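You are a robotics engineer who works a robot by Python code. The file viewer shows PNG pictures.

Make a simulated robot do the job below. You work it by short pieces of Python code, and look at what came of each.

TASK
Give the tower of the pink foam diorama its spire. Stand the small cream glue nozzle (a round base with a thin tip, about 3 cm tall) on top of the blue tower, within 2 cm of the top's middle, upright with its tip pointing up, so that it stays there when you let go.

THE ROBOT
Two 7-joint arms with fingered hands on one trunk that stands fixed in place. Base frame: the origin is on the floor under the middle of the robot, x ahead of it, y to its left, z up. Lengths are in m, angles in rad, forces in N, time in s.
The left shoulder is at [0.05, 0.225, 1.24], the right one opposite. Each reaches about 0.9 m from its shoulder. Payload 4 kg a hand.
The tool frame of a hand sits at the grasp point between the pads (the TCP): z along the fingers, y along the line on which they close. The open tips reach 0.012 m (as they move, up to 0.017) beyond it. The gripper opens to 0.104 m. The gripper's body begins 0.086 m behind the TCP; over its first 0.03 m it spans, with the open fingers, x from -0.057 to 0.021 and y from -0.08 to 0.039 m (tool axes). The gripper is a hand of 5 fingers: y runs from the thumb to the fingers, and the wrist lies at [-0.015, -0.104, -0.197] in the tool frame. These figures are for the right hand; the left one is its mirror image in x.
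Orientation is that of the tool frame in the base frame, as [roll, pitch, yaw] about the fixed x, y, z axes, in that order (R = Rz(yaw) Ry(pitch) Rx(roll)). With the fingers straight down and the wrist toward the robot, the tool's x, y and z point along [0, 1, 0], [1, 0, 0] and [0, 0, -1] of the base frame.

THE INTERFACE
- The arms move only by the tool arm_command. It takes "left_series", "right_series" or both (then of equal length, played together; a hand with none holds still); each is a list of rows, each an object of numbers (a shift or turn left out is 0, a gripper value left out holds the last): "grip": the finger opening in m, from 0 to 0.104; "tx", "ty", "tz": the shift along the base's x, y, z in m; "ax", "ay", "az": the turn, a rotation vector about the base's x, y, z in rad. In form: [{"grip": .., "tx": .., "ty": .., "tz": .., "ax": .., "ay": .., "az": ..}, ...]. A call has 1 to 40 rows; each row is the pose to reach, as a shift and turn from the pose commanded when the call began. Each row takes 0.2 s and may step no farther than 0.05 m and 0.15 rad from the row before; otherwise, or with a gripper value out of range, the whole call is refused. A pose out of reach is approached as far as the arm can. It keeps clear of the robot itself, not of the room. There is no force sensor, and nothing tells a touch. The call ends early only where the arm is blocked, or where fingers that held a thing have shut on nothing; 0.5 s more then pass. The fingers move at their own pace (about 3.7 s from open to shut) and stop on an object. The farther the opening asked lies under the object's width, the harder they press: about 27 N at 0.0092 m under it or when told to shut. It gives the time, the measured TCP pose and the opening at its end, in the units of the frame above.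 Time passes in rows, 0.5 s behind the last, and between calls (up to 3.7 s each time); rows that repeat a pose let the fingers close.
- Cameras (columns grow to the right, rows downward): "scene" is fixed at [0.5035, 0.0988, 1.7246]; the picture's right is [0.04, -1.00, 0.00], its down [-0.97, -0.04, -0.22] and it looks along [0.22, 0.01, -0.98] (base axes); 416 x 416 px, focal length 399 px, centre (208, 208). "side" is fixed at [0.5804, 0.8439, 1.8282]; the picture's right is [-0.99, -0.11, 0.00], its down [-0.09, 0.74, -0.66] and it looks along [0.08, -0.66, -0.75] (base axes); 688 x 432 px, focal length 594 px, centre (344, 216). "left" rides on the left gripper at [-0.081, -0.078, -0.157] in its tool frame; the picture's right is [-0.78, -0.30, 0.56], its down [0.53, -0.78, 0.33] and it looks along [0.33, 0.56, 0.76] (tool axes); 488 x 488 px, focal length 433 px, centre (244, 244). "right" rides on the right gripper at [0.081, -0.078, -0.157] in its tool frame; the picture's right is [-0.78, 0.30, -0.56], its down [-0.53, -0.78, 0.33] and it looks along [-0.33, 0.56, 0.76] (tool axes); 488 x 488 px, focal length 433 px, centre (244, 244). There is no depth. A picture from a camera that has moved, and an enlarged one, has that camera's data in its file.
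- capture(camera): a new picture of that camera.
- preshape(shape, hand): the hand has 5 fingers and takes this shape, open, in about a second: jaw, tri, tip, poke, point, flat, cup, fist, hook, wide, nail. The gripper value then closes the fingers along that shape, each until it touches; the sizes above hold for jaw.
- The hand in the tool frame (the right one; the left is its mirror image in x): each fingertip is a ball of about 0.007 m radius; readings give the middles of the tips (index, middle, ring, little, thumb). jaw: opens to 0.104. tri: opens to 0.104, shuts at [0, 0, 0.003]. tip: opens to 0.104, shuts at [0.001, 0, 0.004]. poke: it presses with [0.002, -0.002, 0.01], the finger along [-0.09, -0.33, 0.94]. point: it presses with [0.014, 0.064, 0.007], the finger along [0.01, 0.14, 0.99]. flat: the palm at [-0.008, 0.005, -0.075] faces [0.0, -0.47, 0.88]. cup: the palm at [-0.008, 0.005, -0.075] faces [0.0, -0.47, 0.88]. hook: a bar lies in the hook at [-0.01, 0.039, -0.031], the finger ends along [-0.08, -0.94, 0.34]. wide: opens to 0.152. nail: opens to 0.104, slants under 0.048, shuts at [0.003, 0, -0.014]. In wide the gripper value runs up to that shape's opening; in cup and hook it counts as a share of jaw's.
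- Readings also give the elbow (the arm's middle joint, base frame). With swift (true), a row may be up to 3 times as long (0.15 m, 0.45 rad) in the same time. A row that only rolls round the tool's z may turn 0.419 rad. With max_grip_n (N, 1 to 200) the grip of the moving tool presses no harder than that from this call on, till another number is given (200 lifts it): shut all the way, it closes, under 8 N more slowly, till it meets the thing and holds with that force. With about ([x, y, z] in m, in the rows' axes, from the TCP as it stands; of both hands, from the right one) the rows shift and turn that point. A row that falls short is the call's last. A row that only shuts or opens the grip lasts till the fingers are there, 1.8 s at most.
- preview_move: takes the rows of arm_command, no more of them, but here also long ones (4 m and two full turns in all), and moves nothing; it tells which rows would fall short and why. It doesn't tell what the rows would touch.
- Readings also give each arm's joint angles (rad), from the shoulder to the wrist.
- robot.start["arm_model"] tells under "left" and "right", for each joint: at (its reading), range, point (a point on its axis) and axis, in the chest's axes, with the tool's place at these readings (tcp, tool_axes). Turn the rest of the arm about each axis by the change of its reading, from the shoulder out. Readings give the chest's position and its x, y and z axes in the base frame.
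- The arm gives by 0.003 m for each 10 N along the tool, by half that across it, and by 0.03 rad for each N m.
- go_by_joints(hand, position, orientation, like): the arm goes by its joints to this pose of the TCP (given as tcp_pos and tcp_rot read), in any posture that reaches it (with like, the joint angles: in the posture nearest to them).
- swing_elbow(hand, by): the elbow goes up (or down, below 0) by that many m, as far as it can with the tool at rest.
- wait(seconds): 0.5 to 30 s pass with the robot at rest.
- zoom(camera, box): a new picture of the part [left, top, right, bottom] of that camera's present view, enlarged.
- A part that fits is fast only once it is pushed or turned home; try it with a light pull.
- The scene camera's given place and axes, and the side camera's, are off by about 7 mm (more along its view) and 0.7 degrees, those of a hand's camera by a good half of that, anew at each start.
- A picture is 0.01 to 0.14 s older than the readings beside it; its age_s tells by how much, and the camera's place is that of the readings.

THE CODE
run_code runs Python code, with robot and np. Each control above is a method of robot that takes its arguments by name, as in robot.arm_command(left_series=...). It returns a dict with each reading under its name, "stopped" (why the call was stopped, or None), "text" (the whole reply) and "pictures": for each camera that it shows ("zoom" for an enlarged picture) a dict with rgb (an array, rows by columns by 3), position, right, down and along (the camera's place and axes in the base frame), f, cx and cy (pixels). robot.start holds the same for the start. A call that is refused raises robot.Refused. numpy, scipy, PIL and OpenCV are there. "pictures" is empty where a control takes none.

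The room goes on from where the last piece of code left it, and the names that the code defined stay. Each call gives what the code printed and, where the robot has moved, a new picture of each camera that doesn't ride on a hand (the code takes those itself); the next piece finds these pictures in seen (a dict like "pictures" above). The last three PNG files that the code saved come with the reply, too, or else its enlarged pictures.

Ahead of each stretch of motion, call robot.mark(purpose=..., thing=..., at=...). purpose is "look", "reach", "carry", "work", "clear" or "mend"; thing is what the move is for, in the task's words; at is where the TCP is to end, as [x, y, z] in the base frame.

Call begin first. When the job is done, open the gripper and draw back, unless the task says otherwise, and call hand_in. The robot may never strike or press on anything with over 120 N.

Request:
begin()

```text
The code runs in /workdir/runs/start0.
time: 0.0
left_tcp_pos: [0.5326, 0.3546, 1.0862]
left_tcp_rot: [-3.141, 0.0, 1.727]
left_grip_width: 0.104
left_shape: jaw
left_fingertips: [[-0.0063, 0.0585, 0.0035], [0.0111, 0.0591, 0.0035], [0.0285, 0.0607, 0.0001], [0.0429, 0.0558, -0.0188], [0.0002, -0.0588, 0.0019]]
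left_joint angles: [0.813, 1.073, -0.482, 2.005, 0.934, -1.597, 0.731]
left_elbow: [0.1899, 0.5277, 1.1314]
right_tcp_pos: [0.5803, -0.1666, 1.0689]
right_tcp_rot: [3.141, 0.001, 1.725]
right_grip_width: 0.1037
right_shape: jaw
right_fingertips: [[0.0062, 0.0577, 0.0033], [-0.0114, 0.0594, 0.0037], [-0.0279, 0.0591, 0.0008], [-0.043, 0.0565, -0.0189], [-0.0003, -0.0589, 0.0026]]
right_joint angles: [1.077, 0.686, -0.84, 1.888, 0.838, -1.583, 0.723]
right_elbow: [0.3037, -0.4356, 1.1184]
chest position: [0.0003, 0.0004, 1.2409]
chest axes: [[1.0, 0.0, 0.0], [0.0, 1.0, 0.0], [0.0, 0.0, 1.0]]
at 0 s; pictures: scene, side
```

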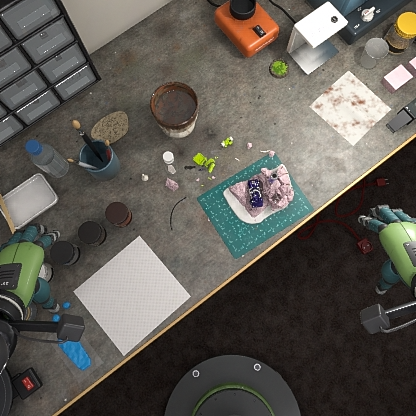

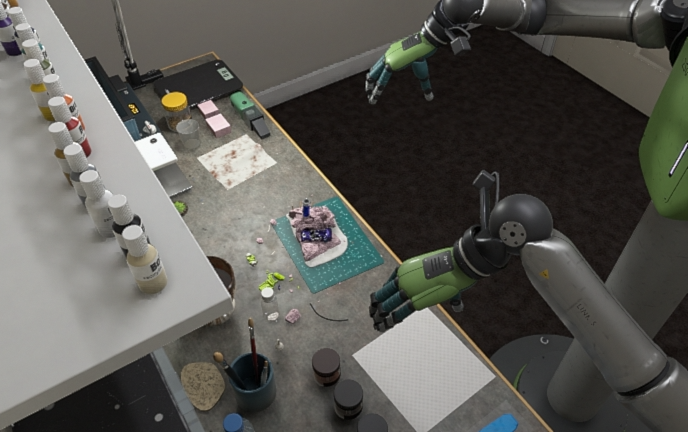

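```python
from PIL import Image
import json
print(robot.start.keys())
print(robot.start['arm_model'])
def save(p,name): Image.fromarray(p['rgb'].astype('uint8')).save(name)
z1=robot.zoom(camera='scene',box=[130,120,310,260])['pictures']['zoom']
z2=robot.zoom(camera='side',box=[230,180,390,360])['pictures']['zoom']
for z in (z1,z2):
    print({k:(v if k!='rgb' else v.shape) for k,v in z.items()})
save(z1,'a.png');save(z2,'b.png')
```

```text
dict_keys(['stopped', 'text', 'time', 'left_tcp_pos', 'left_tcp_rot', 'left_grip_width', 'left_shape', 'left_fingertips', 'left_joint angles', 'left_elbow', 'right_tcp_pos', 'right_tcp_rot', 'right_grip_width', 'right_shape', 'right_fingertips', 'right_joint angles', 'right_elbow', 'chest position', 'chest axes', 'pictures', 'arm_model'])
{'left': {'at': [0.81245, 1.07285, -0.48136, 2.00521, 0.93375, -1.59663, 0.73182], 'range': [[-1.15192, 2.96706], [-0.40143, 2.56563], [-2.56563, 2.56563], [0.03491, 2.51327], [-2.86234, 2.86234], [-2.00713, 2.00713], [-3.00197, 3.00197]], 'point': [[0.05, 0.155, 0.0], [0.05, 0.225, 0.0], [0.0864, 0.3172, -0.0345], [0.1895, 0.5281, -0.1077], [0.2747, 0.4819, -0.0611], [0.4261, 0.3539, 0.0439], [0.4588, 0.359, 0.0]], 'axis': [[0.0, -1.0, 0.0], [0.6877, 0.0, 0.726], [-0.3468, -0.8785, 0.3285], [0.247, -0.4234, -0.8716], [-0.6748, 0.5704, -0.4683], [-0.4121, -0.8176, -0.4021], [-0.5945, -0.0931, 0.7987]], 'slides': [False, False, False, False, False, False, False], 'tcp': [0.5316, 0.3552, -0.1533], 'tool_axes': [[-0.1548, 0.9879, 0.0], [0.9879, 0.1548, 0.0], [0.0, 0.0, -1.0]]}, 'right': {'at': [1.07669, 0.68644, -0.83933, 1.88932, 0.83828, -1.58301, 0.72344], 'range': [[-1.15192, 2.96706], [-0.40143, 2.56563], [-2.56563, 2.56563], [0.03491, 2.51327], [-2.86234, 2.86234], [-2.00713, 2.00713], [-3.00197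, 3.00197]], 'point': [[0.05, -0.155, 0.0], [0.05, -0.225, 0.0], [0.1215, -0.2916, -0.0385], [0.303, -0.4353, -0.1211], [0.3714, -0.3651, -0.0771], [0.4796, -0.1979, 0.0263], [0.5123, -0.1927, -0.0177]], 'axis': [[0.0, -1.0, 0.0], [-0.4743, 0.0, -0.8804], [0.681, -0.6338, -0.3669], [-0.0197, -0.5166, 0.856], [0.482, 0.7452, 0.4608], [0.6381, -0.659, 0.3981], [0.5944, 0.093, -0.7988]], 'slides': [False, False, False, False, False, False, False], 'tcp': [0.5804, -0.1669, -0.171], 'tool_axes': [[-0.1544, 0.988, 0.0002], [0.988, 0.1544, -0.0002], [-0.0003, 0.0001, -1.0]]}}
{'position': array([0.5035, 0.0988, 1.7246]), 'right': array([ 0.0394, -0.9992,  0.    ]), 'down': array([-0.9749, -0.0385, -0.2195]), 'along': array([ 0.2193,  0.0087, -0.9756]), 'f': 922.1, 'cx': 180.3, 'cy': 249.6, 'age_s': 0.076, 'rgb': (416, 416, 3)}
{'position': array([0.5804, 0.8439, 1.8282]), 'right': array([-0.9935, -0.1142,  0.    ]), 'down': array([-0.0853,  0.7425, -0.6644]), 'along': array([ 0.0758, -0.66  , -0.7474]), 'f': 1424.3, 'cx': 425.6, 'cy': 86.4, 'age_s': 0.089, 'rgb': (432, 688, 3)}
at 0 s; pictures: a.png, b.png
```

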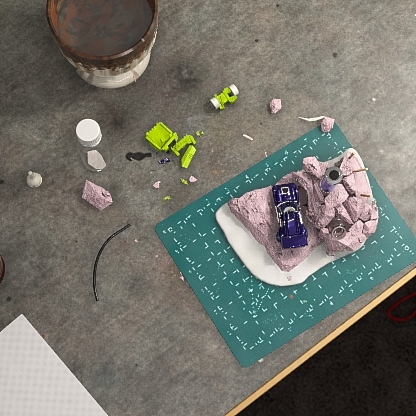

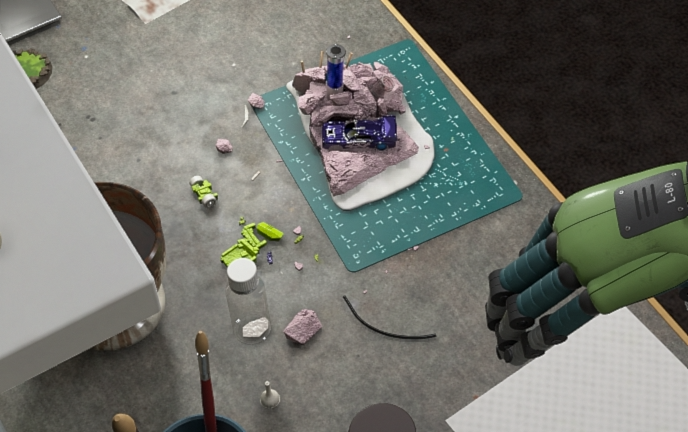

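```python
def zm(cam,box): return robot.zoom(camera=cam,box=box)['pictures']['zoom']
Z={}
Z['sn']=zm('scene',[125,158,165,198])
Z['st']=zm('scene',[254,175,294,215])
Z['dn']=zm('side',[256,324,306,364])
Z['dt']=zm('side',[281,188,331,228])
for k,z in Z.items():
    print(k,{k:(v if k!='rgb' else v.shape) for k,v in z.items() if k in('f','cx','cy','rgb')})
Image.fromarray(np.hstack([Z['sn']['rgb'],Z['st']['rgb']]).astype('uint8')).save('a.png')
save(Z['dn'],'b.png');save(Z['dt'],'c.png')
```

```text
sn {'f': 4149.6, 'cx': 863.2, 'cy': 520.0, 'rgb': (416, 416, 3)}
st {'f': 4149.6, 'cx': -478.4, 'cy': 343.2, 'rgb': (416, 416, 3)}
dn {'f': 6409.3, 'cx': 1024.4, 'cy': -1166.4, 'rgb': (432, 688, 3)}
dt {'f': 6409.3, 'cx': 754.4, 'cy': 302.4, 'rgb': (432, 688, 3)}
at 0 s; pictures: a.png, b.png, c.png
```

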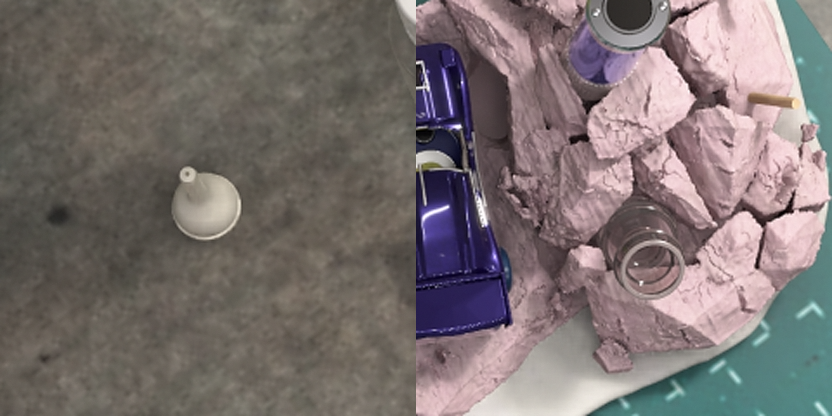

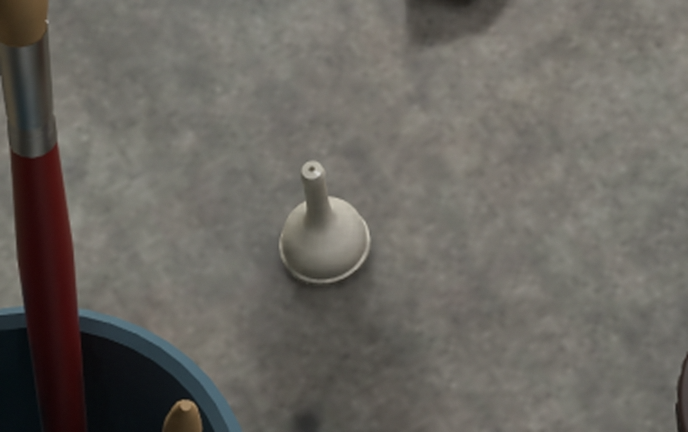

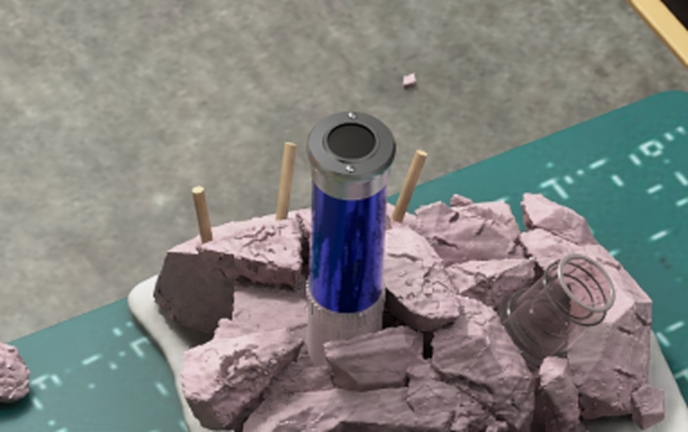

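```python
Z['st']=zm('scene',[254,160,294,200])
save(Z['st'],'a.png')
def ray(p,u,v):
    d=p['along']+p['right']*(u-p['cx'])/p['f']+p['down']*(v-p['cy'])/p['f']
    return np.array(p['position']),d/np.linalg.norm(d)
def tri(*rs):
    A=np.zeros((3,3));b=np.zeros(3)
    for o,d in rs:
        M=np.eye(3)-np.outer(d,d);A+=M;b+=M@o
    x=np.linalg.solve(A,b)
    return x,[np.linalg.norm(np.cross(x-o,d)) for o,d in rs]
def proj(p,x):
    d=np.array(x)-p['position'];z=d@p['along']
    return np.array([p['cx']+p['f']*(d@p['right'])/z,p['cy']+p['f']*(d@p['down'])/z])
print('tip',tri(ray(Z['sn'],188,174),ray(Z['dn'],312,169)))
print('base',tri(ray(Z['sn'],206.5,206.5),ray(Z['dn'],324.5,243)))
```

```text
tip (array([0.78249964, 0.26853894, 0.79673595]), [np.float64(0.005932689667759837), np.float64(0.005932689667759642)])
base (array([0.78264727, 0.2684499 , 0.76972865]), [np.float64(0.006138225828028802), np.float64(0.0061382258280291094)])
at 0 s; pictures: a.png
```

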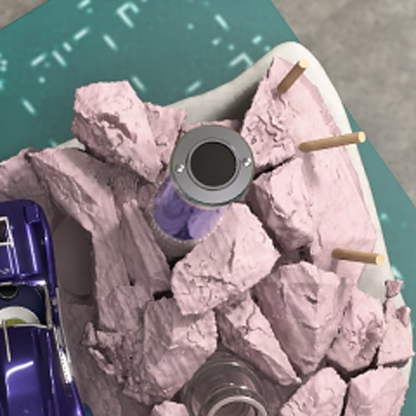

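```python
top,e=tri(ray(Z['st'],212.5,164),ray(Z['dt'],351.5,141));print('top',top,e)
print('screw1',tri(ray(Z['st'],179,167),ray(Z['dt'],350,169)))
print('screw2',tri(ray(Z['st'],246,161),ray(Z['dt'],352,116)))
d=(top-Z['st']['position'])@Z['st']['along'];print('dia',85*d/Z['st']['f'],'inner',45*d/Z['st']['f'])
d=(top-Z['dt']['position'])@Z['dt']['along'];print('dia',88*d/Z['dt']['f'],'inner',48*d/Z['dt']['f'])
b=np.array([0.78264727, 0.2684499 , 0.76972865])
d=(b-Z['sn']['position'])@Z['sn']['along'];print('nozzle dia',69*d/Z['sn']['f'],'tip',16*d/Z['sn']['f'])
d=(b-Z['dn']['position'])@Z['dn']['along'];print('nozzle dia',91*d/Z['dn']['f'],'tip',22*d/Z['dn']['f'])
S=robot.capture(camera='scene')['pictures']['scene'];D=robot.capture(camera='side')['pictures']['side']
L=robot.capture(camera='left')['pictures']['left'];R_=robot.capture(camera='right')['pictures']['right']
Image.fromarray(np.hstack([L['rgb'],R_['rgb']]).astype('uint8')).save('a.png')
Image.fromarray(S['rgb'].astype('uint8')).resize((1248,1248),Image.LANCZOS).save('b.png')
Image.fromarray(D['rgb'].astype('uint8')).resize((1376,864),Image.LANCZOS).save('c.png')
```

```text
top [ 0.76943339 -0.03778841  0.87140245] [np.float64(0.005202370777869678), np.float64(0.00520237077786945)]
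screw1 (array([ 0.7686974 , -0.03073617,  0.87062793]), [np.float64(0.005228401160114153), np.float64(0.005228401160114272)])
screw2 (array([ 0.77047223, -0.04499996,  0.87114254]), [np.float64(0.005201348187248329), np.float64(0.005201348187248266)])
dia 0.018220644080931554 inner 0.009646223336963763
dia 0.018004948157796182 inner 0.00982088081334337
nozzle dia 0.016532753837856417 tip 0.0038336820493580096
nozzle dia 0.016842218267376467 tip 0.004071745075629475
at 0 s; pictures: a.png, b.png, c.png
```

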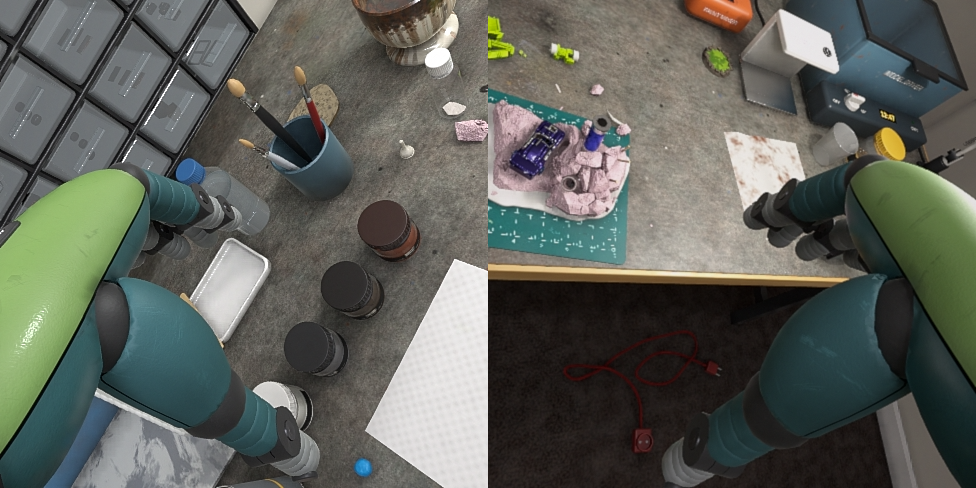

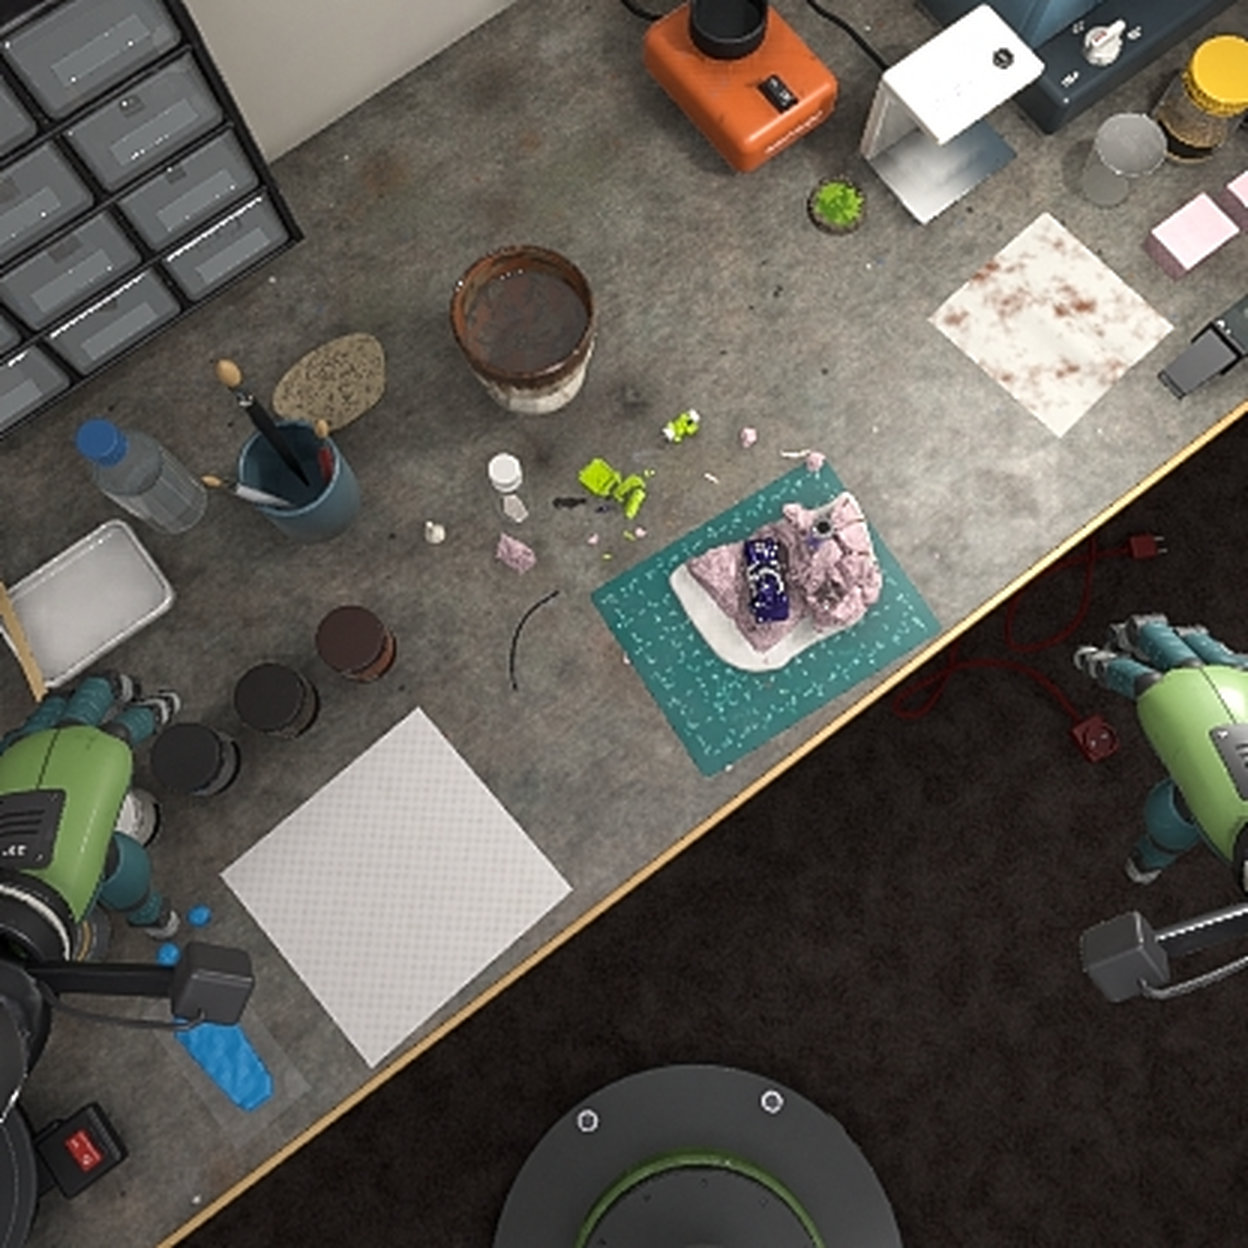

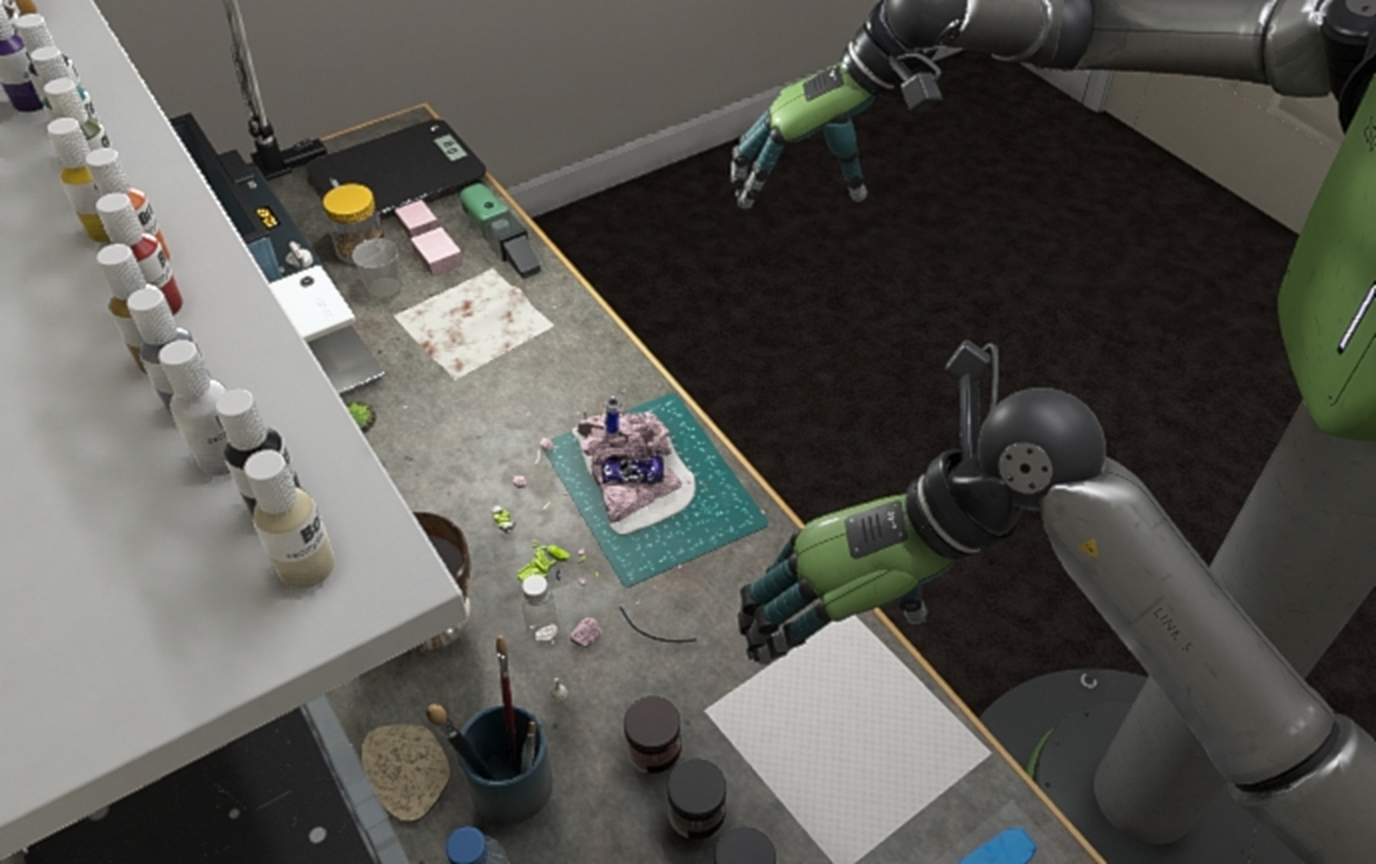

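```python
Z['ln']=zm('left',[376,120,436,180])
Z['rt']=zm('right',[82,100,142,160])
Image.fromarray(np.hstack([Z['ln']['rgb'],Z['rt']['rgb']]).astype('uint8')).save('a.png')
import time
t=time.time()
r=robot.zoom(camera='left',box=[0,0,244,244]);print(time.time()-t); print(r['text']); print(r.keys())
for k in ('ln','rt'): print({a:(v if a!='rgb' else v.shape) for a,v in Z[k].items()})
```

```text
1.0065929889678955
2.00 times; it has an f, cx and cy of its own
dict_keys(['stopped', 'text', '2.00 times; it has an f, cx and cy of its own', 'pictures'])
{'position': array([0.4677, 0.263 , 1.2432]), 'right': array([-0.1733, -0.8121, -0.5571]), 'down': array([-0.8497,  0.4093, -0.3324]), 'along': array([ 0.498 ,  0.4159, -0.761 ]), 'f': 3519.4, 'cx': -1073.6, 'cy': 1008.5, 'age_s': 0.04, 'rgb': (488, 488, 3)}
{'position': array([ 0.4917, -0.0985,  1.2277]), 'right': array([ 0.4133, -0.7213,  0.5558]), 'down': array([-0.6845, -0.6487, -0.3327]), 'along': array([ 0.6004, -0.2429, -0.7618]), 'f': 3519.4, 'cx': 1317.6, 'cy': 1171.2, 'age_s': 0.052, 'rgb': (488, 488, 3)}
at 0 s; pictures: a.png
```

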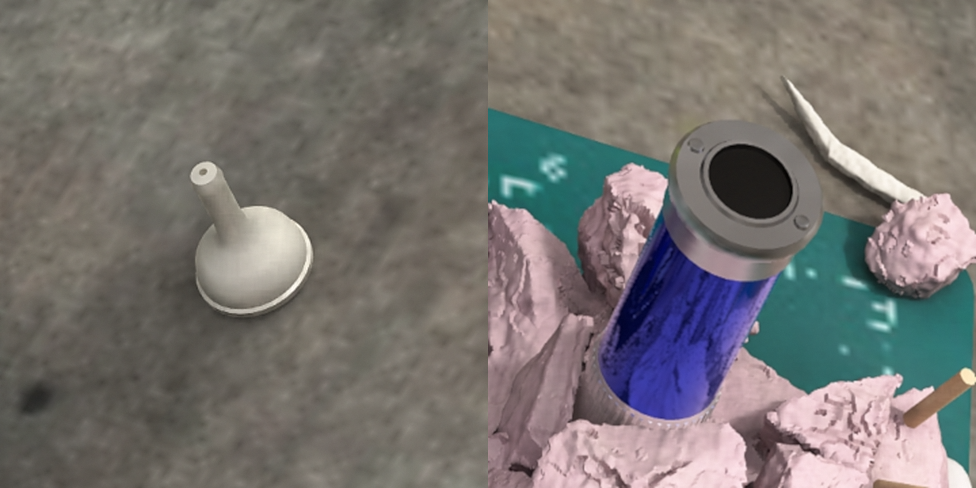

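```python
import cv2
from scipy.spatial.transform import Rotation as Rot
from scipy.optimize import least_squares
SZ={'scene':(416,416,399),'side':(688,432,594),'left':(488,488,433),'right':(488,488,433)}
def mosaic(cam,n):
    W,H,f=SZ[cam];rows=[];first=None
    for j in range(n):
        row=[]
        for i in range(n):
            z=zm(cam,[i*W//n,j*H//n,(i+1)*W//n,(j+1)*H//n])
            if first is None:first=dict(z)
            row.append(z['rgb'])
        rows.append(np.hstack(row))
    first['rgb']=np.vstack(rows).astype('uint8');first['cam']=cam
    return first
M0={'scene':mosaic('scene',4),'side':mosaic('side',4),'left':mosaic('left',2),'right':mosaic('right',2)}
for k,m in M0.items(): print(k,m['f'],m['cx'],m['cy'],m['rgb'].shape)
def projN(p,X):
    d=X-p['position'];z=d@p['along']
    return np.stack([p['cx']+p['f']*(d@p['right'])/z,p['cy']+p['f']*(d@p['down'])/z],-1)
def rect(p,z,x0=0.4,x1=1.15,y0=-0.45,y1=0.6,res=0.0007):
    xs=np.arange(x1,x0,-res);ys=np.arange(y1,y0,-res)
    X=np.stack(list(np.meshgrid(xs,ys,indexing='ij'))+[np.full((len(xs),len(ys)),z)],-1)
    uv=projN(p,X).astype('float32')
    return cv2.remap(p['rgb'],uv[...,0]-0.5,uv[...,1]-0.5,cv2.INTER_LINEAR),uv
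RC={k:rect(m,0.768) for k,m in M0.items()}
im=np.vstack([np.hstack([RC['scene'][0],RC['side'][0]]),np.hstack([RC['left'][0],RC['right'][0]])])
Image.fromarray(im).resize((1500,1072)).save('a.png')
```

```text
scene 1596.0 832.0 832.0 (1664, 1664, 3)
side 2373.8 1376.0 864.0 (1728, 2752, 3)
left 865.4 488.0 488.0 (976, 976, 3)
right 865.4 488.0 488.0 (976, 976, 3)
at 0 s; pictures: a.png
```

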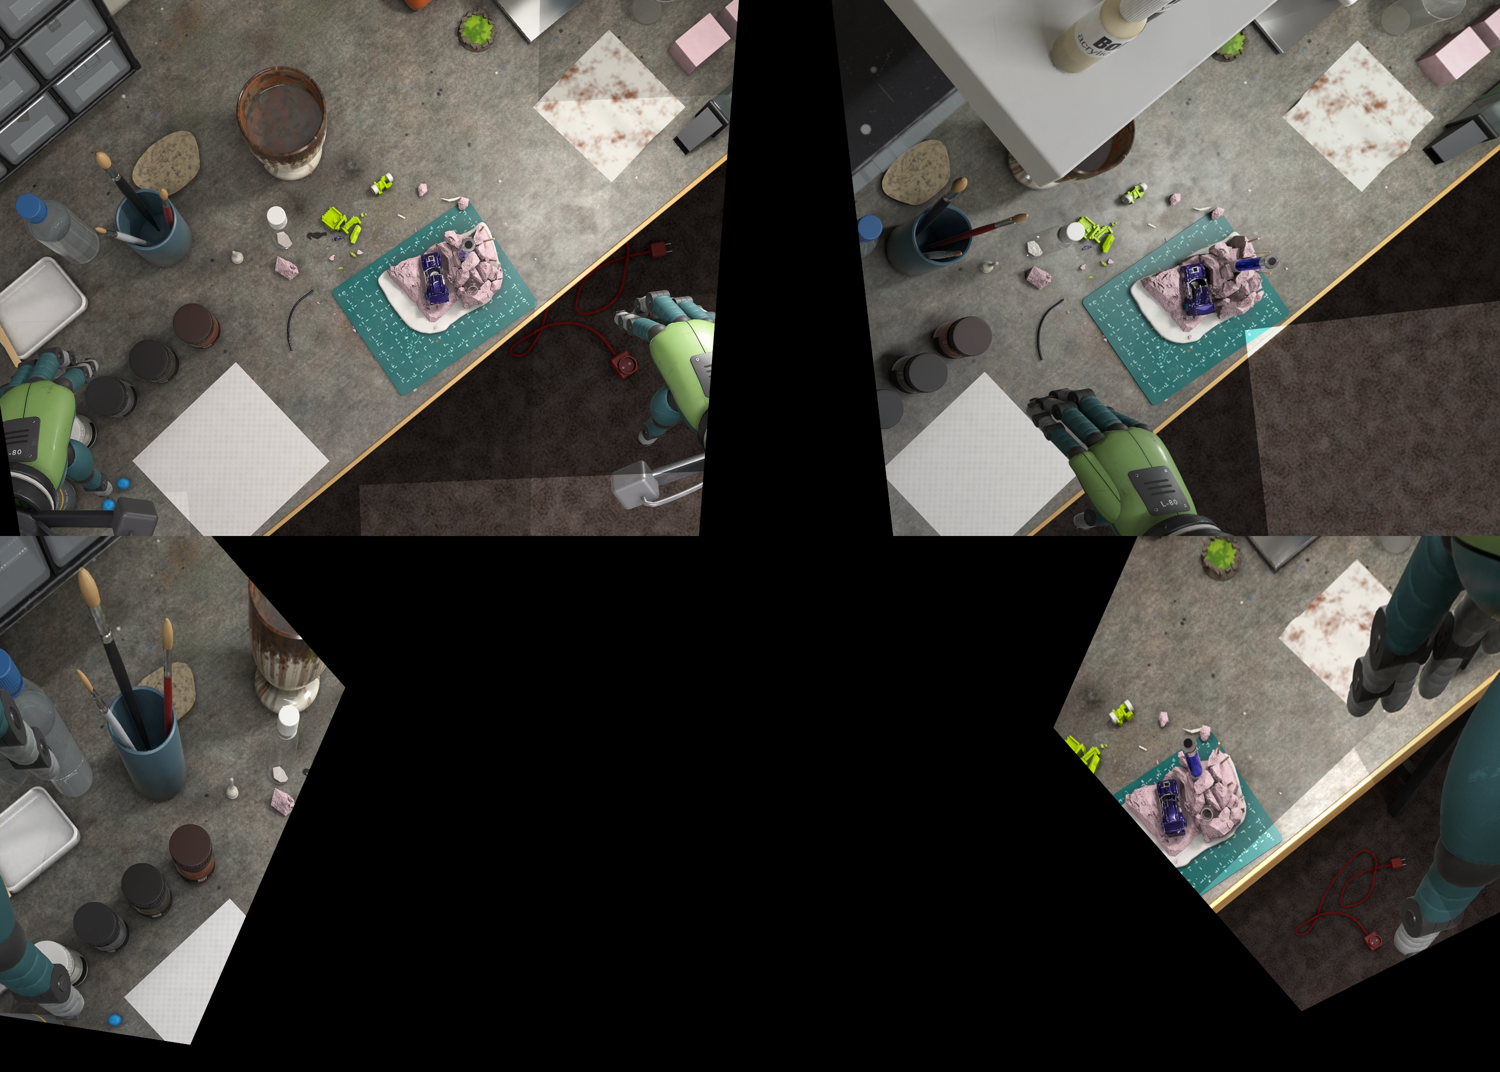

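```python
def hp(im):
    g=np.log(cv2.cvtColor(im,cv2.COLOR_RGB2GRAY).astype('float32')+10)
    return cv2.GaussianBlur(g,(0,0),1.0)-cv2.GaussianBlur(g,(0,0),6)
def samp(uv,r,c):
    return cv2.getRectSubPix(uv[...,0].copy(),(1,1),(float(c),float(r)))[0,0],cv2.getRectSubPix(uv[...,1].copy(),(1,1),(float(c),float(r)))[0,0]
from scipy.ndimage import map_coordinates
def match(A,B,h=18,s=45,step=20,thr=0.6,rth=1.2):
    a,b=hp(A[0]),hp(B[0]);va=A[0].sum(-1)>0;vb=B[0].sum(-1)>0;out=[]
    for r in range(h+s,a.shape[0]-h-s,step):
        for c in range(h+s,a.shape[1]-h-s,step):
            if not vb[r-h:r+h+1,c-h:c+h+1].all() or not va[r-h:r+h+1,c-h:c+h+1].all():continue
            t=b[r-h:r+h+1,c-h:c+h+1]
            if t.std()>0.09: continue
            m=cv2.matchTemplate(a[r-h-s:r+h+s+1,c-h-s:c+h+s+1],t,cv2.TM_CCOEFF_NORMED)
            i,j=np.unravel_index(m.argmax(),m.shape)
            if m[i,j]<thr or i in(0,2*s) or j in(0,2*s):continue
            di=0.5*(m[i-1,j]-m[i+1,j])/(m[i-1,j]-2*m[i,j]+m[i+1,j]);dj=0.5*(m[i,j-1]-m[i,j+1])/(m[i,j-1]-2*m[i,j]+m[i,j+1])
            out.append([r+i+di-s,c+j+dj-s,r,c])
    out=np.array(out)
    H,inl=cv2.findHomography(out[:,:2],out[:,2:],cv2.RANSAC,rth)
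    o=out[inl[:,0]>0]
    ua=np.stack([map_coordinates(A[1][...,k],o[:,:2].T,order=1) for k in (0,1)],-1)
    ub=np.stack([map_coordinates(B[1][...,k],o[:,2:].T,order=1) for k in (0,1)],-1)
    e=cv2.perspectiveTransform(o[None,:,:2],H)[0]-o[:,2:]
    print(len(out),len(o),'rms',e.std(0))
    return ua,ub,o
MT={k:match(RC['scene'],RC[k]) for k in('side','left','right')}
im=RC['scene'][0].copy()
for k,col in zip(MT,[(255,0,0),(0,255,0),(0,0,255)]):
    for r,c in MT[k][2][:,:2]: cv2.circle(im,(int(c),int(r)),3,col,-1)
Image.fromarray(im).save('a.png')
```

```text
992 792 rms [0.20754976 0.27194739]
451 374 rms [0.19450727 0.2070955 ]
519 458 rms [0.25818874 0.21809942]
at 0 s; pictures: a.png
```

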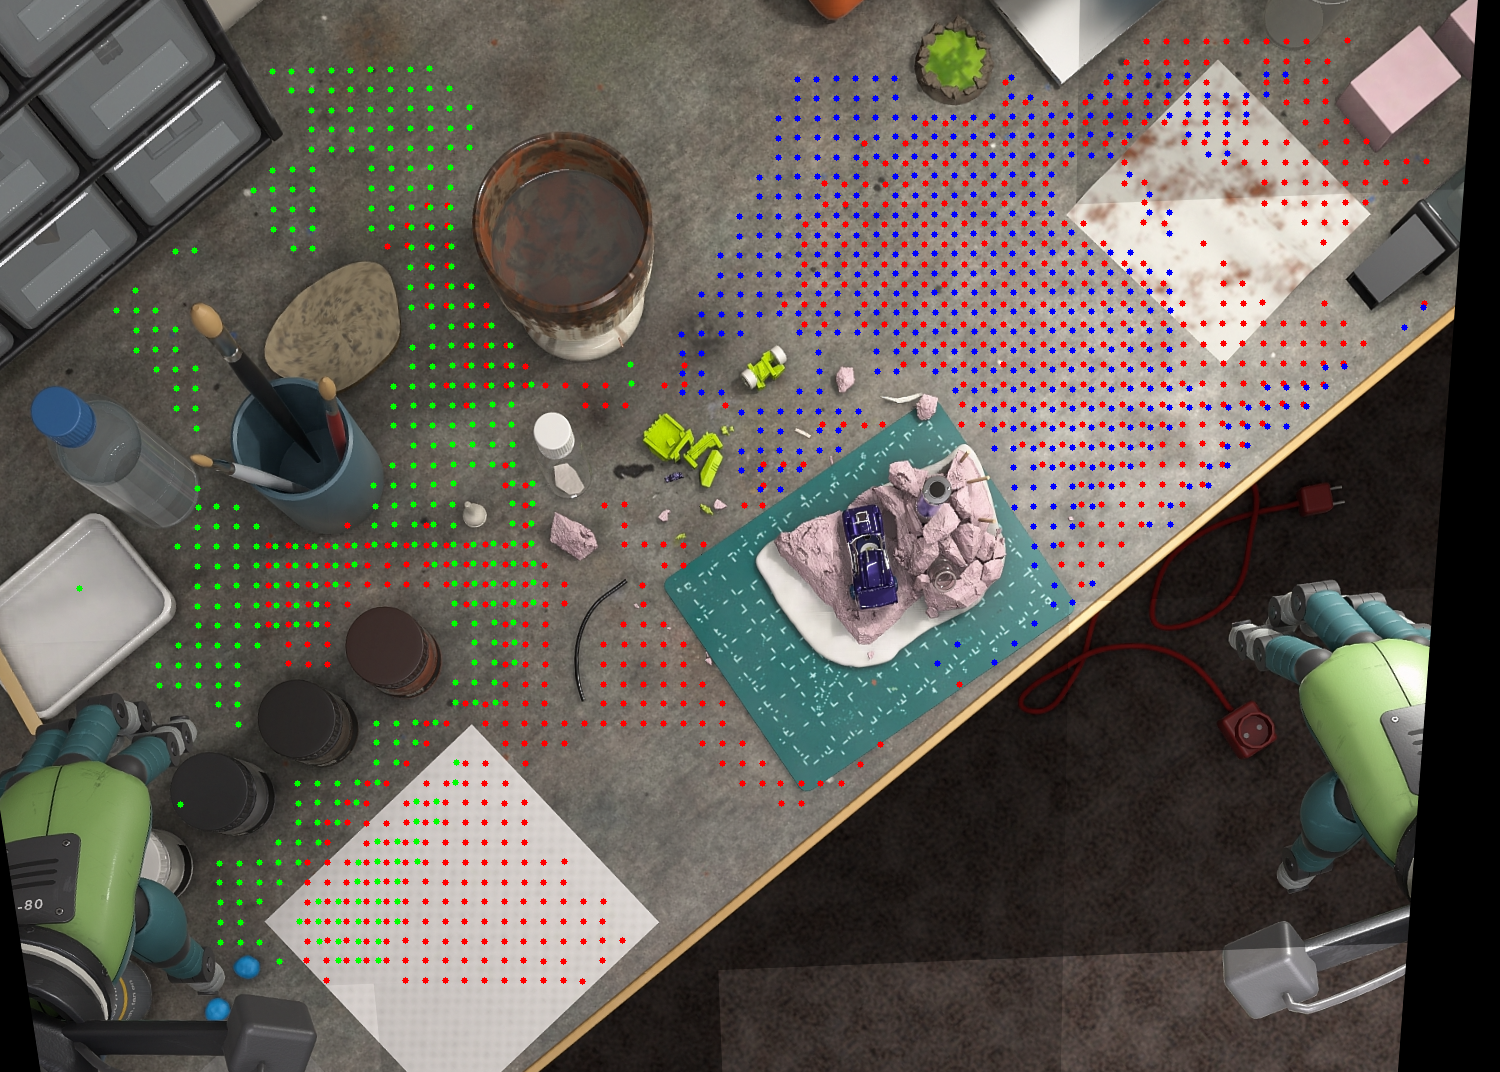

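```python
def corr(p,e):
    A=np.stack([p['right'],p['down'],p['along']],1)
    U,_,Vt=np.linalg.svd(A);A=U@Vt
    q=dict(p);q['position']=p['position']+A@e[:3];B=A@Rot.from_rotvec(e[3:6]).as_matrix()
    q['right'],q['down'],q['along']=B.T
    return q
def onplane(p,uv,z):
    uv=np.atleast_2d(uv)
    d=p['along']+np.outer((uv[:,0]-p['cx'])/p['f'],p['right'])+np.outer((uv[:,1]-p['cy'])/p['f'],p['down'])
    return p['position']+d*((z-p['position'][2])/d[:,2])[:,None]
bad=np.zeros(RC['scene'][0].shape[:2],'uint8')
for poly in ([(472,700),(690,920),(455,1150),(240,920)],[(1218,35),(1395,213),(1225,390),(1040,215)],[(645,583),(940,380),(1095,610),(805,815)]):
    cv2.fillPoly(bad,[np.array(poly)],1)
def filt(m):
    k=bad[m[2][:,0].astype(int),m[2][:,1].astype(int)]==0
    return m[0][k],m[1][k]
views=[(M0[k],k)+filt(MT[k]) for k in MT]
CAMS=['scene','side','left','right']
def BA(views,extra=None,x0=None,nextra=0):
    nv=len(views)
    def un(x):
        return {c:x[6*i:6*i+6] for i,c in enumerate(CAMS)},x[24],x[25:25+6*nv].reshape(nv,6)
    def res(x):
        E,z,N=un(x);r=[]
        for c in CAMS:
            s=np.array([.004,.004,.007,.007,.007,.007])*(1 if c in('scene','side') else 0.55)
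            r.append(E[c]/s)
        sc=corr(M0['scene'],E['scene'])
        for (p,c,ua,ub),n in zip(views,N):
            r.append(n/(np.array([.0003]*3+[.0007]*3) if c in('left','right') else 1e-5))
            q=corr(p,E[c]+n)
            d=(onplane(sc,ua,z)-onplane(q,ub,z))[:,:2].ravel()/0.0003
            r.append(np.sign(d)*np.sqrt(2*(np.sqrt(1+d*d)-1)))
        if extra: r.append(extra(E,z,N,x[25+6*nv:]))
        return np.concatenate(r)
    x=np.zeros(25+6*nv+nextra);x[24]=0.768
    if x0 is not None:x[25+6*nv:]=x0
    s=least_squares(res,x,x_scale=0.001)
    cov=np.linalg.inv(s.jac.T@s.jac)
    return un(s.x)+(s,np.sqrt(np.diag(cov)))
np.set_printoptions(precision=4,suppress=True,linewidth=150)
E,zt,N,s,sd=BA(views)
print(E,zt,N,np.sqrt(np.mean(s.fun**2)),sd[:25])
C=lambda k,c,n=0:corr(Z[k],E[c]+n)
print('tip',tri(ray(C('sn','scene'),188,174),ray(C('dn','side'),312,169),ray(C('ln','left',N[1]),203.5,172.5)))
print('base',tri(ray(C('sn','scene'),206.5,206.5),ray(C('dn','side'),324.5,243),ray(C('ln','left',N[1]),254.5,263)))
print('top',tri(ray(C('st','scene'),212.5,164),ray(C('dt','side'),351.5,141),ray(C('rt','right',N[2]),750.5-488,181)))
```

```text
{'scene': array([ 0.0007, -0.0025, -0.0025, -0.0092, -0.0092,  0.0061]), 'side': array([-0.0017, -0.0026,  0.0142, -0.0004, -0.0011,  0.0079]), 'left': array([-0.0016, -0.002 , -0.0072, -0.0056,  0.0016, -0.0012]), 'right': array([-0.0042,  0.0012,  0.0019,  0.0019, -0.0031, -0.0011])} 0.7850611776133611 [[-0.     -0.      0.     -0.     -0.      0.    ]
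 [-0.     -0.     -0.     -0.0002  0.0001 -0.    ]
 [-0.0001  0.      0.      0.0001 -0.0001 -0.    ]] 0.38967295093395593 [0.0015 0.0017 0.0028 0.0005 0.0007 0.0021 0.0023 0.002  0.0047 0.0003 0.0015 0.0016 0.0016 0.0015 0.0021 0.0014 0.0011 0.0018 0.0016 0.0017 0.0023
 0.0014 0.001  0.0018 0.0035]
tip (array([0.7781, 0.2728, 0.8127]), [np.float64(9.597666786330259e-05), np.float64(5.906376300191882e-05), np.float64(7.914488819507614e-05)])
base (array([0.7782, 0.2728, 0.7864]), [np.float64(5.271792683725e-05), np.float64(4.71080932912744e-05), np.float64(8.676478478371609e-05)])
top (array([ 0.7652, -0.0308,  0.8797]), [np.float64(0.00013004083660729697), np.float64(6.035171512078969e-05), np.float64(9.247947402254197e-05)])
at 0 s; pictures: none, as the robot has not moved
```

```python
def BA(views,extra=None,x0=None,nextra=0):
    nv=len(views)
    def un(x):
        return {c:x[6*i:6*i+6] for i,c in enumerate(CAMS)},x[24],x[25:25+6*nv].reshape(nv,6)
    def res(x):
        E,z,N=un(x);r=[]
        for c in CAMS:
            s=np.array([.004,.004,.007,.007,.007,.007])*(1 if c in('scene','side') else 0.55)
            r.append(E[c]/s)
        sc=corr(M0['scene'],E['scene'])
        for (p,c,ua,ub),n in zip(views,N):
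            r.append(n/(np.array([.0005]*3+[.001]*3) if c in('left','right') else 1e-5))
            q=corr(p,E[c]+n)
            d=(projN(sc,onplane(q,ub,z))-ua).ravel()/0.6
            r.append(d*np.sqrt(2/(np.sqrt(1+d*d)+1)))
        if extra: r.append(extra(E,z,N,x[25+6*nv:]))
        return np.concatenate(r)
    x=np.zeros(25+6*nv+nextra);x[24]=0.768
    if x0 is not None:x[25+6*nv:]=x0
    s=least_squares(res,x,x_scale=0.001)
    cov=np.linalg.inv(s.jac.T@s.jac)
    return un(s.x)+(s,np.sqrt(np.diag(cov)))
E,zt,N,s,sd=BA(views)
print(E,zt,N,np.sqrt(np.mean(s.fun**2)),sd[:25])
def report():
    global tipP,baseP,topP
    tipP,e1=tri(ray(C('sn','scene'),188,174),ray(C('dn','side'),312,169),ray(C('ln','left',N[1]),203.5,172.5))
    baseP,e2=tri(ray(C('sn','scene'),206.5,206.5),ray(C('dn','side'),324.5,243),ray(C('ln','left',N[1]),254.5,263))
    topP,e3=tri(ray(C('st','scene'),212.5,164),ray(C('dt','side'),351.5,141),ray(C('rt','right',N[2]),750.5-488,181))
    print('tip',tipP,'base',baseP,'top',topP,np.array(e1+e2+e3))
report()
Sc,Dc,Lc=corr(S,E['scene']),corr(D,E['side']),corr(L,E['left'])
for n,a,b,c in [('red brush tip',(321,422),(501,638),(298,67)),('black brush',(224,362),(430,705),(230,80)),('vial cap',(505,469),(534,586),(438,58)),('cup rim c',(290,469),(502,746),(297,146)),('jar1',(352,641),(652,724),(384,224)),('pot',(523,314),None,None),('bottle cap',(97,440),(466,843),(188,168)),('foam',(516,552),(586,630),(471,129))]:
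    if b is None: continue
    print(n,tri(ray(Sc,a[0]/3,a[1]/3),ray(Dc,b[0]/2,b[1]/2),ray(Lc,*c)))
for zz in (1.3,1.35,1.4,1.45,1.5):
    print(zz,onplane(Dc,np.array([[462,598],[95,0],[0,826]])/2,zz).round(3).tolist(), 'bottle dia',np.linalg.norm(np.diff(onplane(Dc,np.array([[272,560],[334,555]])/2,zz),axis=0)))
print('wall',onplane(Sc,np.array([[272,162],[515,0]])/3,zt))
```

```text
{'scene': array([ 0.0009, -0.0036, -0.0058, -0.0091, -0.0093,  0.0057]), 'side': array([-0.0033, -0.0008,  0.0067, -0.0004, -0.0013,  0.0076]), 'left': array([-0.002 , -0.0012, -0.006 , -0.0055,  0.0015, -0.0014]), 'right': array([-0.0032,  0.0025,  0.0033,  0.002 , -0.003 , -0.0013])} 0.7799679376614699 [[-0.     -0.      0.     -0.     -0.      0.    ]
 [-0.0001 -0.0001 -0.0001 -0.0004  0.0001 -0.0001]
 [-0.0002  0.0001  0.0001  0.0001 -0.0002 -0.0001]] 0.32252528836144745 [0.0015 0.0017 0.0028 0.0006 0.0008 0.0022 0.0023 0.002  0.0048 0.0004 0.0015 0.0017 0.0016 0.0015 0.0021 0.0015 0.0013 0.0019 0.0016 0.0017 0.0023
 0.0016 0.0012 0.0019 0.0036]
tip [0.781  0.2743 0.8078] base [0.781  0.2742 0.7813] top [ 0.768  -0.0321  0.8754] [0.0001 0.0001 0.0001 0.0001 0.     0.0001 0.0001 0.0001 0.0001]
red brush tip (array([0.8057, 0.3243, 0.9597]), [np.float64(0.0005879856884014131), np.float64(0.0008332823246477606), np.float64(0.0007535992567969589)])
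black brush (array([0.8471, 0.395 , 0.9624]), [np.float64(0.00010726713114911135), np.float64(0.0011154710250142123), np.float64(0.0010257322476850377)])
vial cap (array([0.8094, 0.2083, 0.8664]), [np.float64(0.0002668059980770625), np.float64(0.00023867776267235996), np.float64(0.00037913874302823356)])
cup rim c (array([0.8053, 0.3751, 0.8627]), [np.float64(0.0014543140767322976), np.float64(0.0001704450464038456), np.float64(0.001541855183648864)])
jar1 (array([0.6801, 0.3228, 0.8306]), [np.float64(0.0011149055538390137), np.float64(0.0004785087808220644), np.float64(0.0009280764385531738)])
bottle cap (array([0.7999, 0.4901, 0.9306]), [np.float64(0.0017935080704175237), np.float64(0.0003287394356079587), np.float64(0.0018044571406672506)])
foam (array([0.7648, 0.2054, 0.7898]), [np.float64(0.0004514510154554047), np.float64(0.00032365553722060123), np.float64(0.0003960542795961848)])
1.3 [[0.744, 0.506, 1.3], [1.211, -0.072, 1.3], [0.925, 0.65, 1.3]] bottle dia 0.033044518269561625
1.35 [[0.728, 0.538, 1.35], [1.151, 0.015, 1.35], [0.892, 0.668, 1.35]] bottle dia 0.029889595107641605
1.4 [[0.713, 0.569, 1.4], [1.091, 0.102, 1.4], [0.86, 0.686, 1.4]] bottle dia 0.026734671945721687
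1.45 [[0.698, 0.601, 1.45], [1.032, 0.189, 1.45], [0.827, 0.704, 1.45]] bottle dia 0.023579748783801598
1.5 [[0.683, 0.633, 1.5], [0.972, 0.276, 1.5], [0.795, 0.722, 1.5]] bottle dia 0.020424825621881568
wall [[1.1198 0.4431 0.78  ]
 [1.2915 0.2359 0.78  ]]
at 0 s; pictures: none, as the robot has not moved
```

```python
AM=robot.start['arm_model']['left'];chest=np.array([0,0,1.24])
def fk(q):
    Rm=np.eye(3);t=np.zeros(3);pts=[]
    for i in range(7):
        p=np.array(AM['point'][i]);a=np.array(AM['axis'][i]);a=a/np.linalg.norm(a)
        pts.append(Rm@p+t+chest)
        Ri=Rot.from_rotvec(a*(q[i]-AM['at'][i])).as_matrix()
        t=t+Rm@(p-Ri@p);Rm=Rm@Ri
    return Rm@np.array(AM['tcp'])+t+chest,Rm@np.array(AM['tool_axes']).T,np.array(pts)
Rdown=np.array([[0,1,0],[1,0,0],[0,0,-1.]])
def ori(yaw,lean,pitch=0):
    return Rot.from_euler('z',yaw,degrees=True).as_matrix()@Rot.from_euler('y',-pitch,degrees=True).as_matrix()@Rot.from_euler('x',lean,degrees=True).as_matrix()@Rdown
sh=np.array([.05,.225,1.24])
G=np.array([.781,.274,.801]);T=np.array([.768,-.032,.897])
for lean in (0,10,20,30,40):
    print(lean,[ (yaw,round(np.linalg.norm(G+ori(yaw,lean)@[.015,-.104,-.197]-sh),3),round(np.linalg.norm(T+ori(yaw,lean)@[.015,-.104,-.197]-sh),3)) for yaw in (0,-15,-30,-45,-60,-75)].__repr__().replace('np.float64',''))
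lo,hi=np.array(AM['range']).T
for q4 in (0.035,.2,.4,.6,.8):
    q=np.array(AM['at']);q[3]=q4;print(q4,np.linalg.norm(fk(q)[2][5]-sh))
p0=np.array(robot.start['left_tcp_pos']);R0=Rot.from_euler('xyz',robot.start['left_tcp_rot']).as_matrix()
def row(p,Rm,pc,Rc,grip=None):
    d=p-pc;a=Rot.from_matrix(Rm@Rc.T).as_rotvec()
    r=dict(tx=float(d[0]),ty=float(d[1]),tz=float(d[2]),ax=float(a[0]),ay=float(a[1]),az=float(a[2]))
    if grip is not None:r['grip']=float(grip)
    return r
for yaw,lean,yaw2 in [(-30,20,-50),(-40,25,-60)]:
    print(robot.preview_move(left_series=[row(G+[-.05,0,.12],ori(yaw,lean),p0,R0),row(G,ori(yaw,lean),p0,R0),row(G+[-.03,0,.13],ori(yaw,lean),p0,R0),row(T+[0,0,.04],ori(yaw2,lean),p0,R0),row(T,ori(yaw2,lean),p0,R0)])['text'])
save(zm('side',[360,240,480,340]),'a.png');save(zm('side',[355,30,455,110]),'b.png')
```

```text
0 [(0, (0.675), (0.676)), (-15, (0.685), (0.674)), (-30, (0.701), (0.68)), (-45, (0.723), (0.693)), (-60, (0.748), (0.713)), (-75, (0.774), (0.737))]
10 [(0, (0.673), (0.689)), (-15, (0.673), (0.677)), (-30, (0.681), (0.673)), (-45, (0.696), (0.677)), (-60, (0.717), (0.689)), (-75, (0.741), (0.707))]
20 [(0, (0.675), (0.705)), (-15, (0.665), (0.683)), (-30, (0.665), (0.669)), (-45, (0.673), (0.664)), (-60, (0.689), (0.667)), (-75, (0.711), (0.679))]
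30 [(0, (0.68), (0.722)), (-15, (0.662), (0.692)), (-30, (0.653), (0.669)), (-45, (0.654), (0.654)), (-60, (0.666), (0.649)), (-75, (0.686), (0.655))]
40 [(0, (0.689), (0.741)), (-15, (0.663), (0.704)), (-30, (0.646), (0.672)), (-45, (0.641), (0.648)), (-60, (0.648), (0.636)), (-75, (0.666), (0.636))]
0.035 0.680650434901954
0.2 0.6806511191106916
0.4 0.6744523074064068
0.6 0.6615206502772901
0.8 0.641985721495829
every row is in reach
left fingertips at the last pose, as now bent (base frame): [[0.801, -0.079, 0.893], [0.814, -0.069, 0.898], [0.826, -0.06, 0.907], [0.83, -0.053, 0.93], [0.73, 0.014, 0.896]]
every row is in reach
left fingertips at the last pose, as now bent (base frame): [[0.792, -0.084, 0.892], [0.807, -0.077, 0.899], [0.819, -0.071, 0.909], [0.822, -0.065, 0.933], [0.738, 0.02, 0.896]]
at 0 s; pictures: scene, side, a.png, b.png
```

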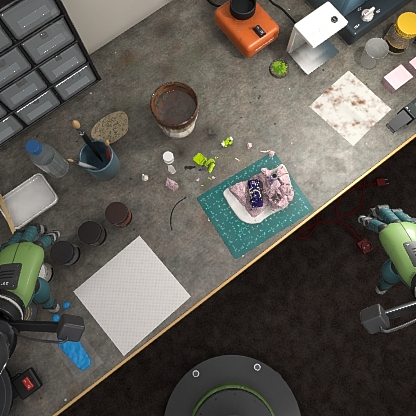

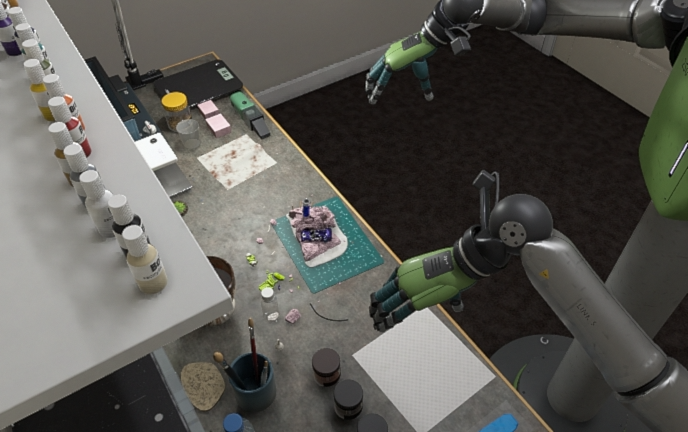

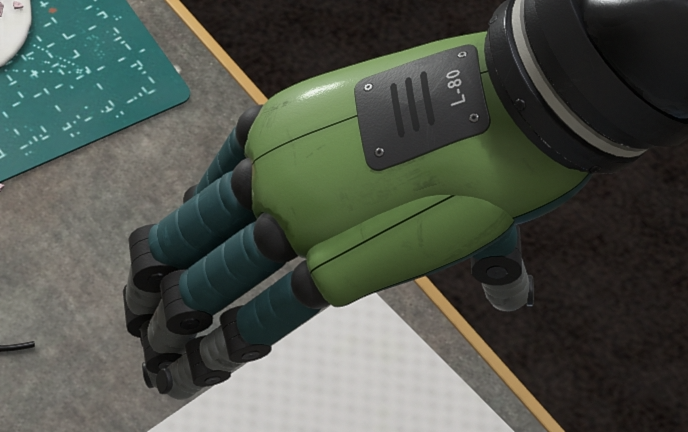

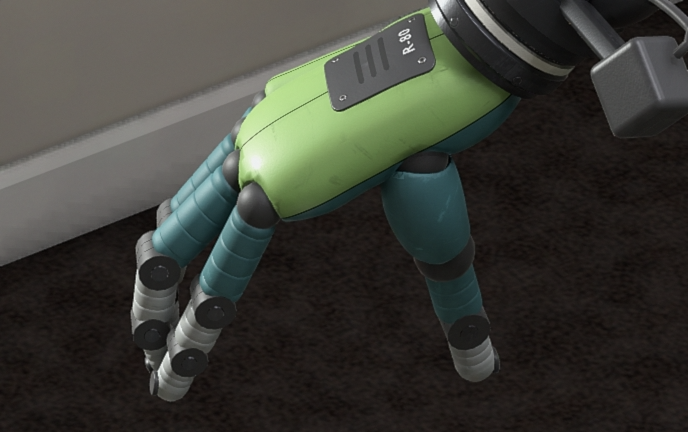

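```python
robot.mark(purpose='reach',thing='cream glue nozzle',at=[0.781,0.274,0.804])
r=robot.preshape(shape='tip',hand='left');print(r['text'])
L1=robot.capture(camera='left')['pictures']['left']
save(L1,'a.png');save(zm('side',[360,240,480,340]),'b.png');save(zm('scene',[0,215,110,325]),'c.png')
```

```text
time: 0.9
left_tcp_pos: [0.5325, 0.3546, 1.0862]
left_tcp_rot: [-3.141, 0.0, 1.727]
left_grip_width: 0.1034
left_shape: tip
left_fingertips: [[-0.0001, 0.0576, 0.0028], [0.0089, -0.0041, -0.041], [0.0247, -0.0079, -0.0502], [0.0375, -0.0085, -0.0564], [0.0002, -0.0588, 0.0019]]
left_joint angles: [0.812, 1.073, -0.482, 2.005, 0.934, -1.597, 0.733]
left_elbow: [0.1899, 0.5277, 1.1314]
right_tcp_pos: [0.5803, -0.1666, 1.0689]
right_tcp_rot: [3.141, 0.001, 1.725]
right_grip_width: 0.1037
right_shape: jaw
right_fingertips: [[0.0062, 0.0577, 0.0033], [-0.0114, 0.0594, 0.0037], [-0.0279, 0.0591, 0.0008], [-0.043, 0.0565, -0.0189], [-0.0003, -0.0589, 0.0026]]
right_joint angles: [1.077, 0.686, -0.84, 1.888, 0.838, -1.583, 0.723]
right_elbow: [0.3037, -0.4356, 1.1184]
chest position: [0.0003, 0.0004, 1.2409]
chest axes: [[1.0, 0.0, 0.0], [0.0, 1.0, 0.0], [0.0, 0.0, 1.0]]
at 1 s; pictures: scene, side, a.png, b.png, c.png
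```

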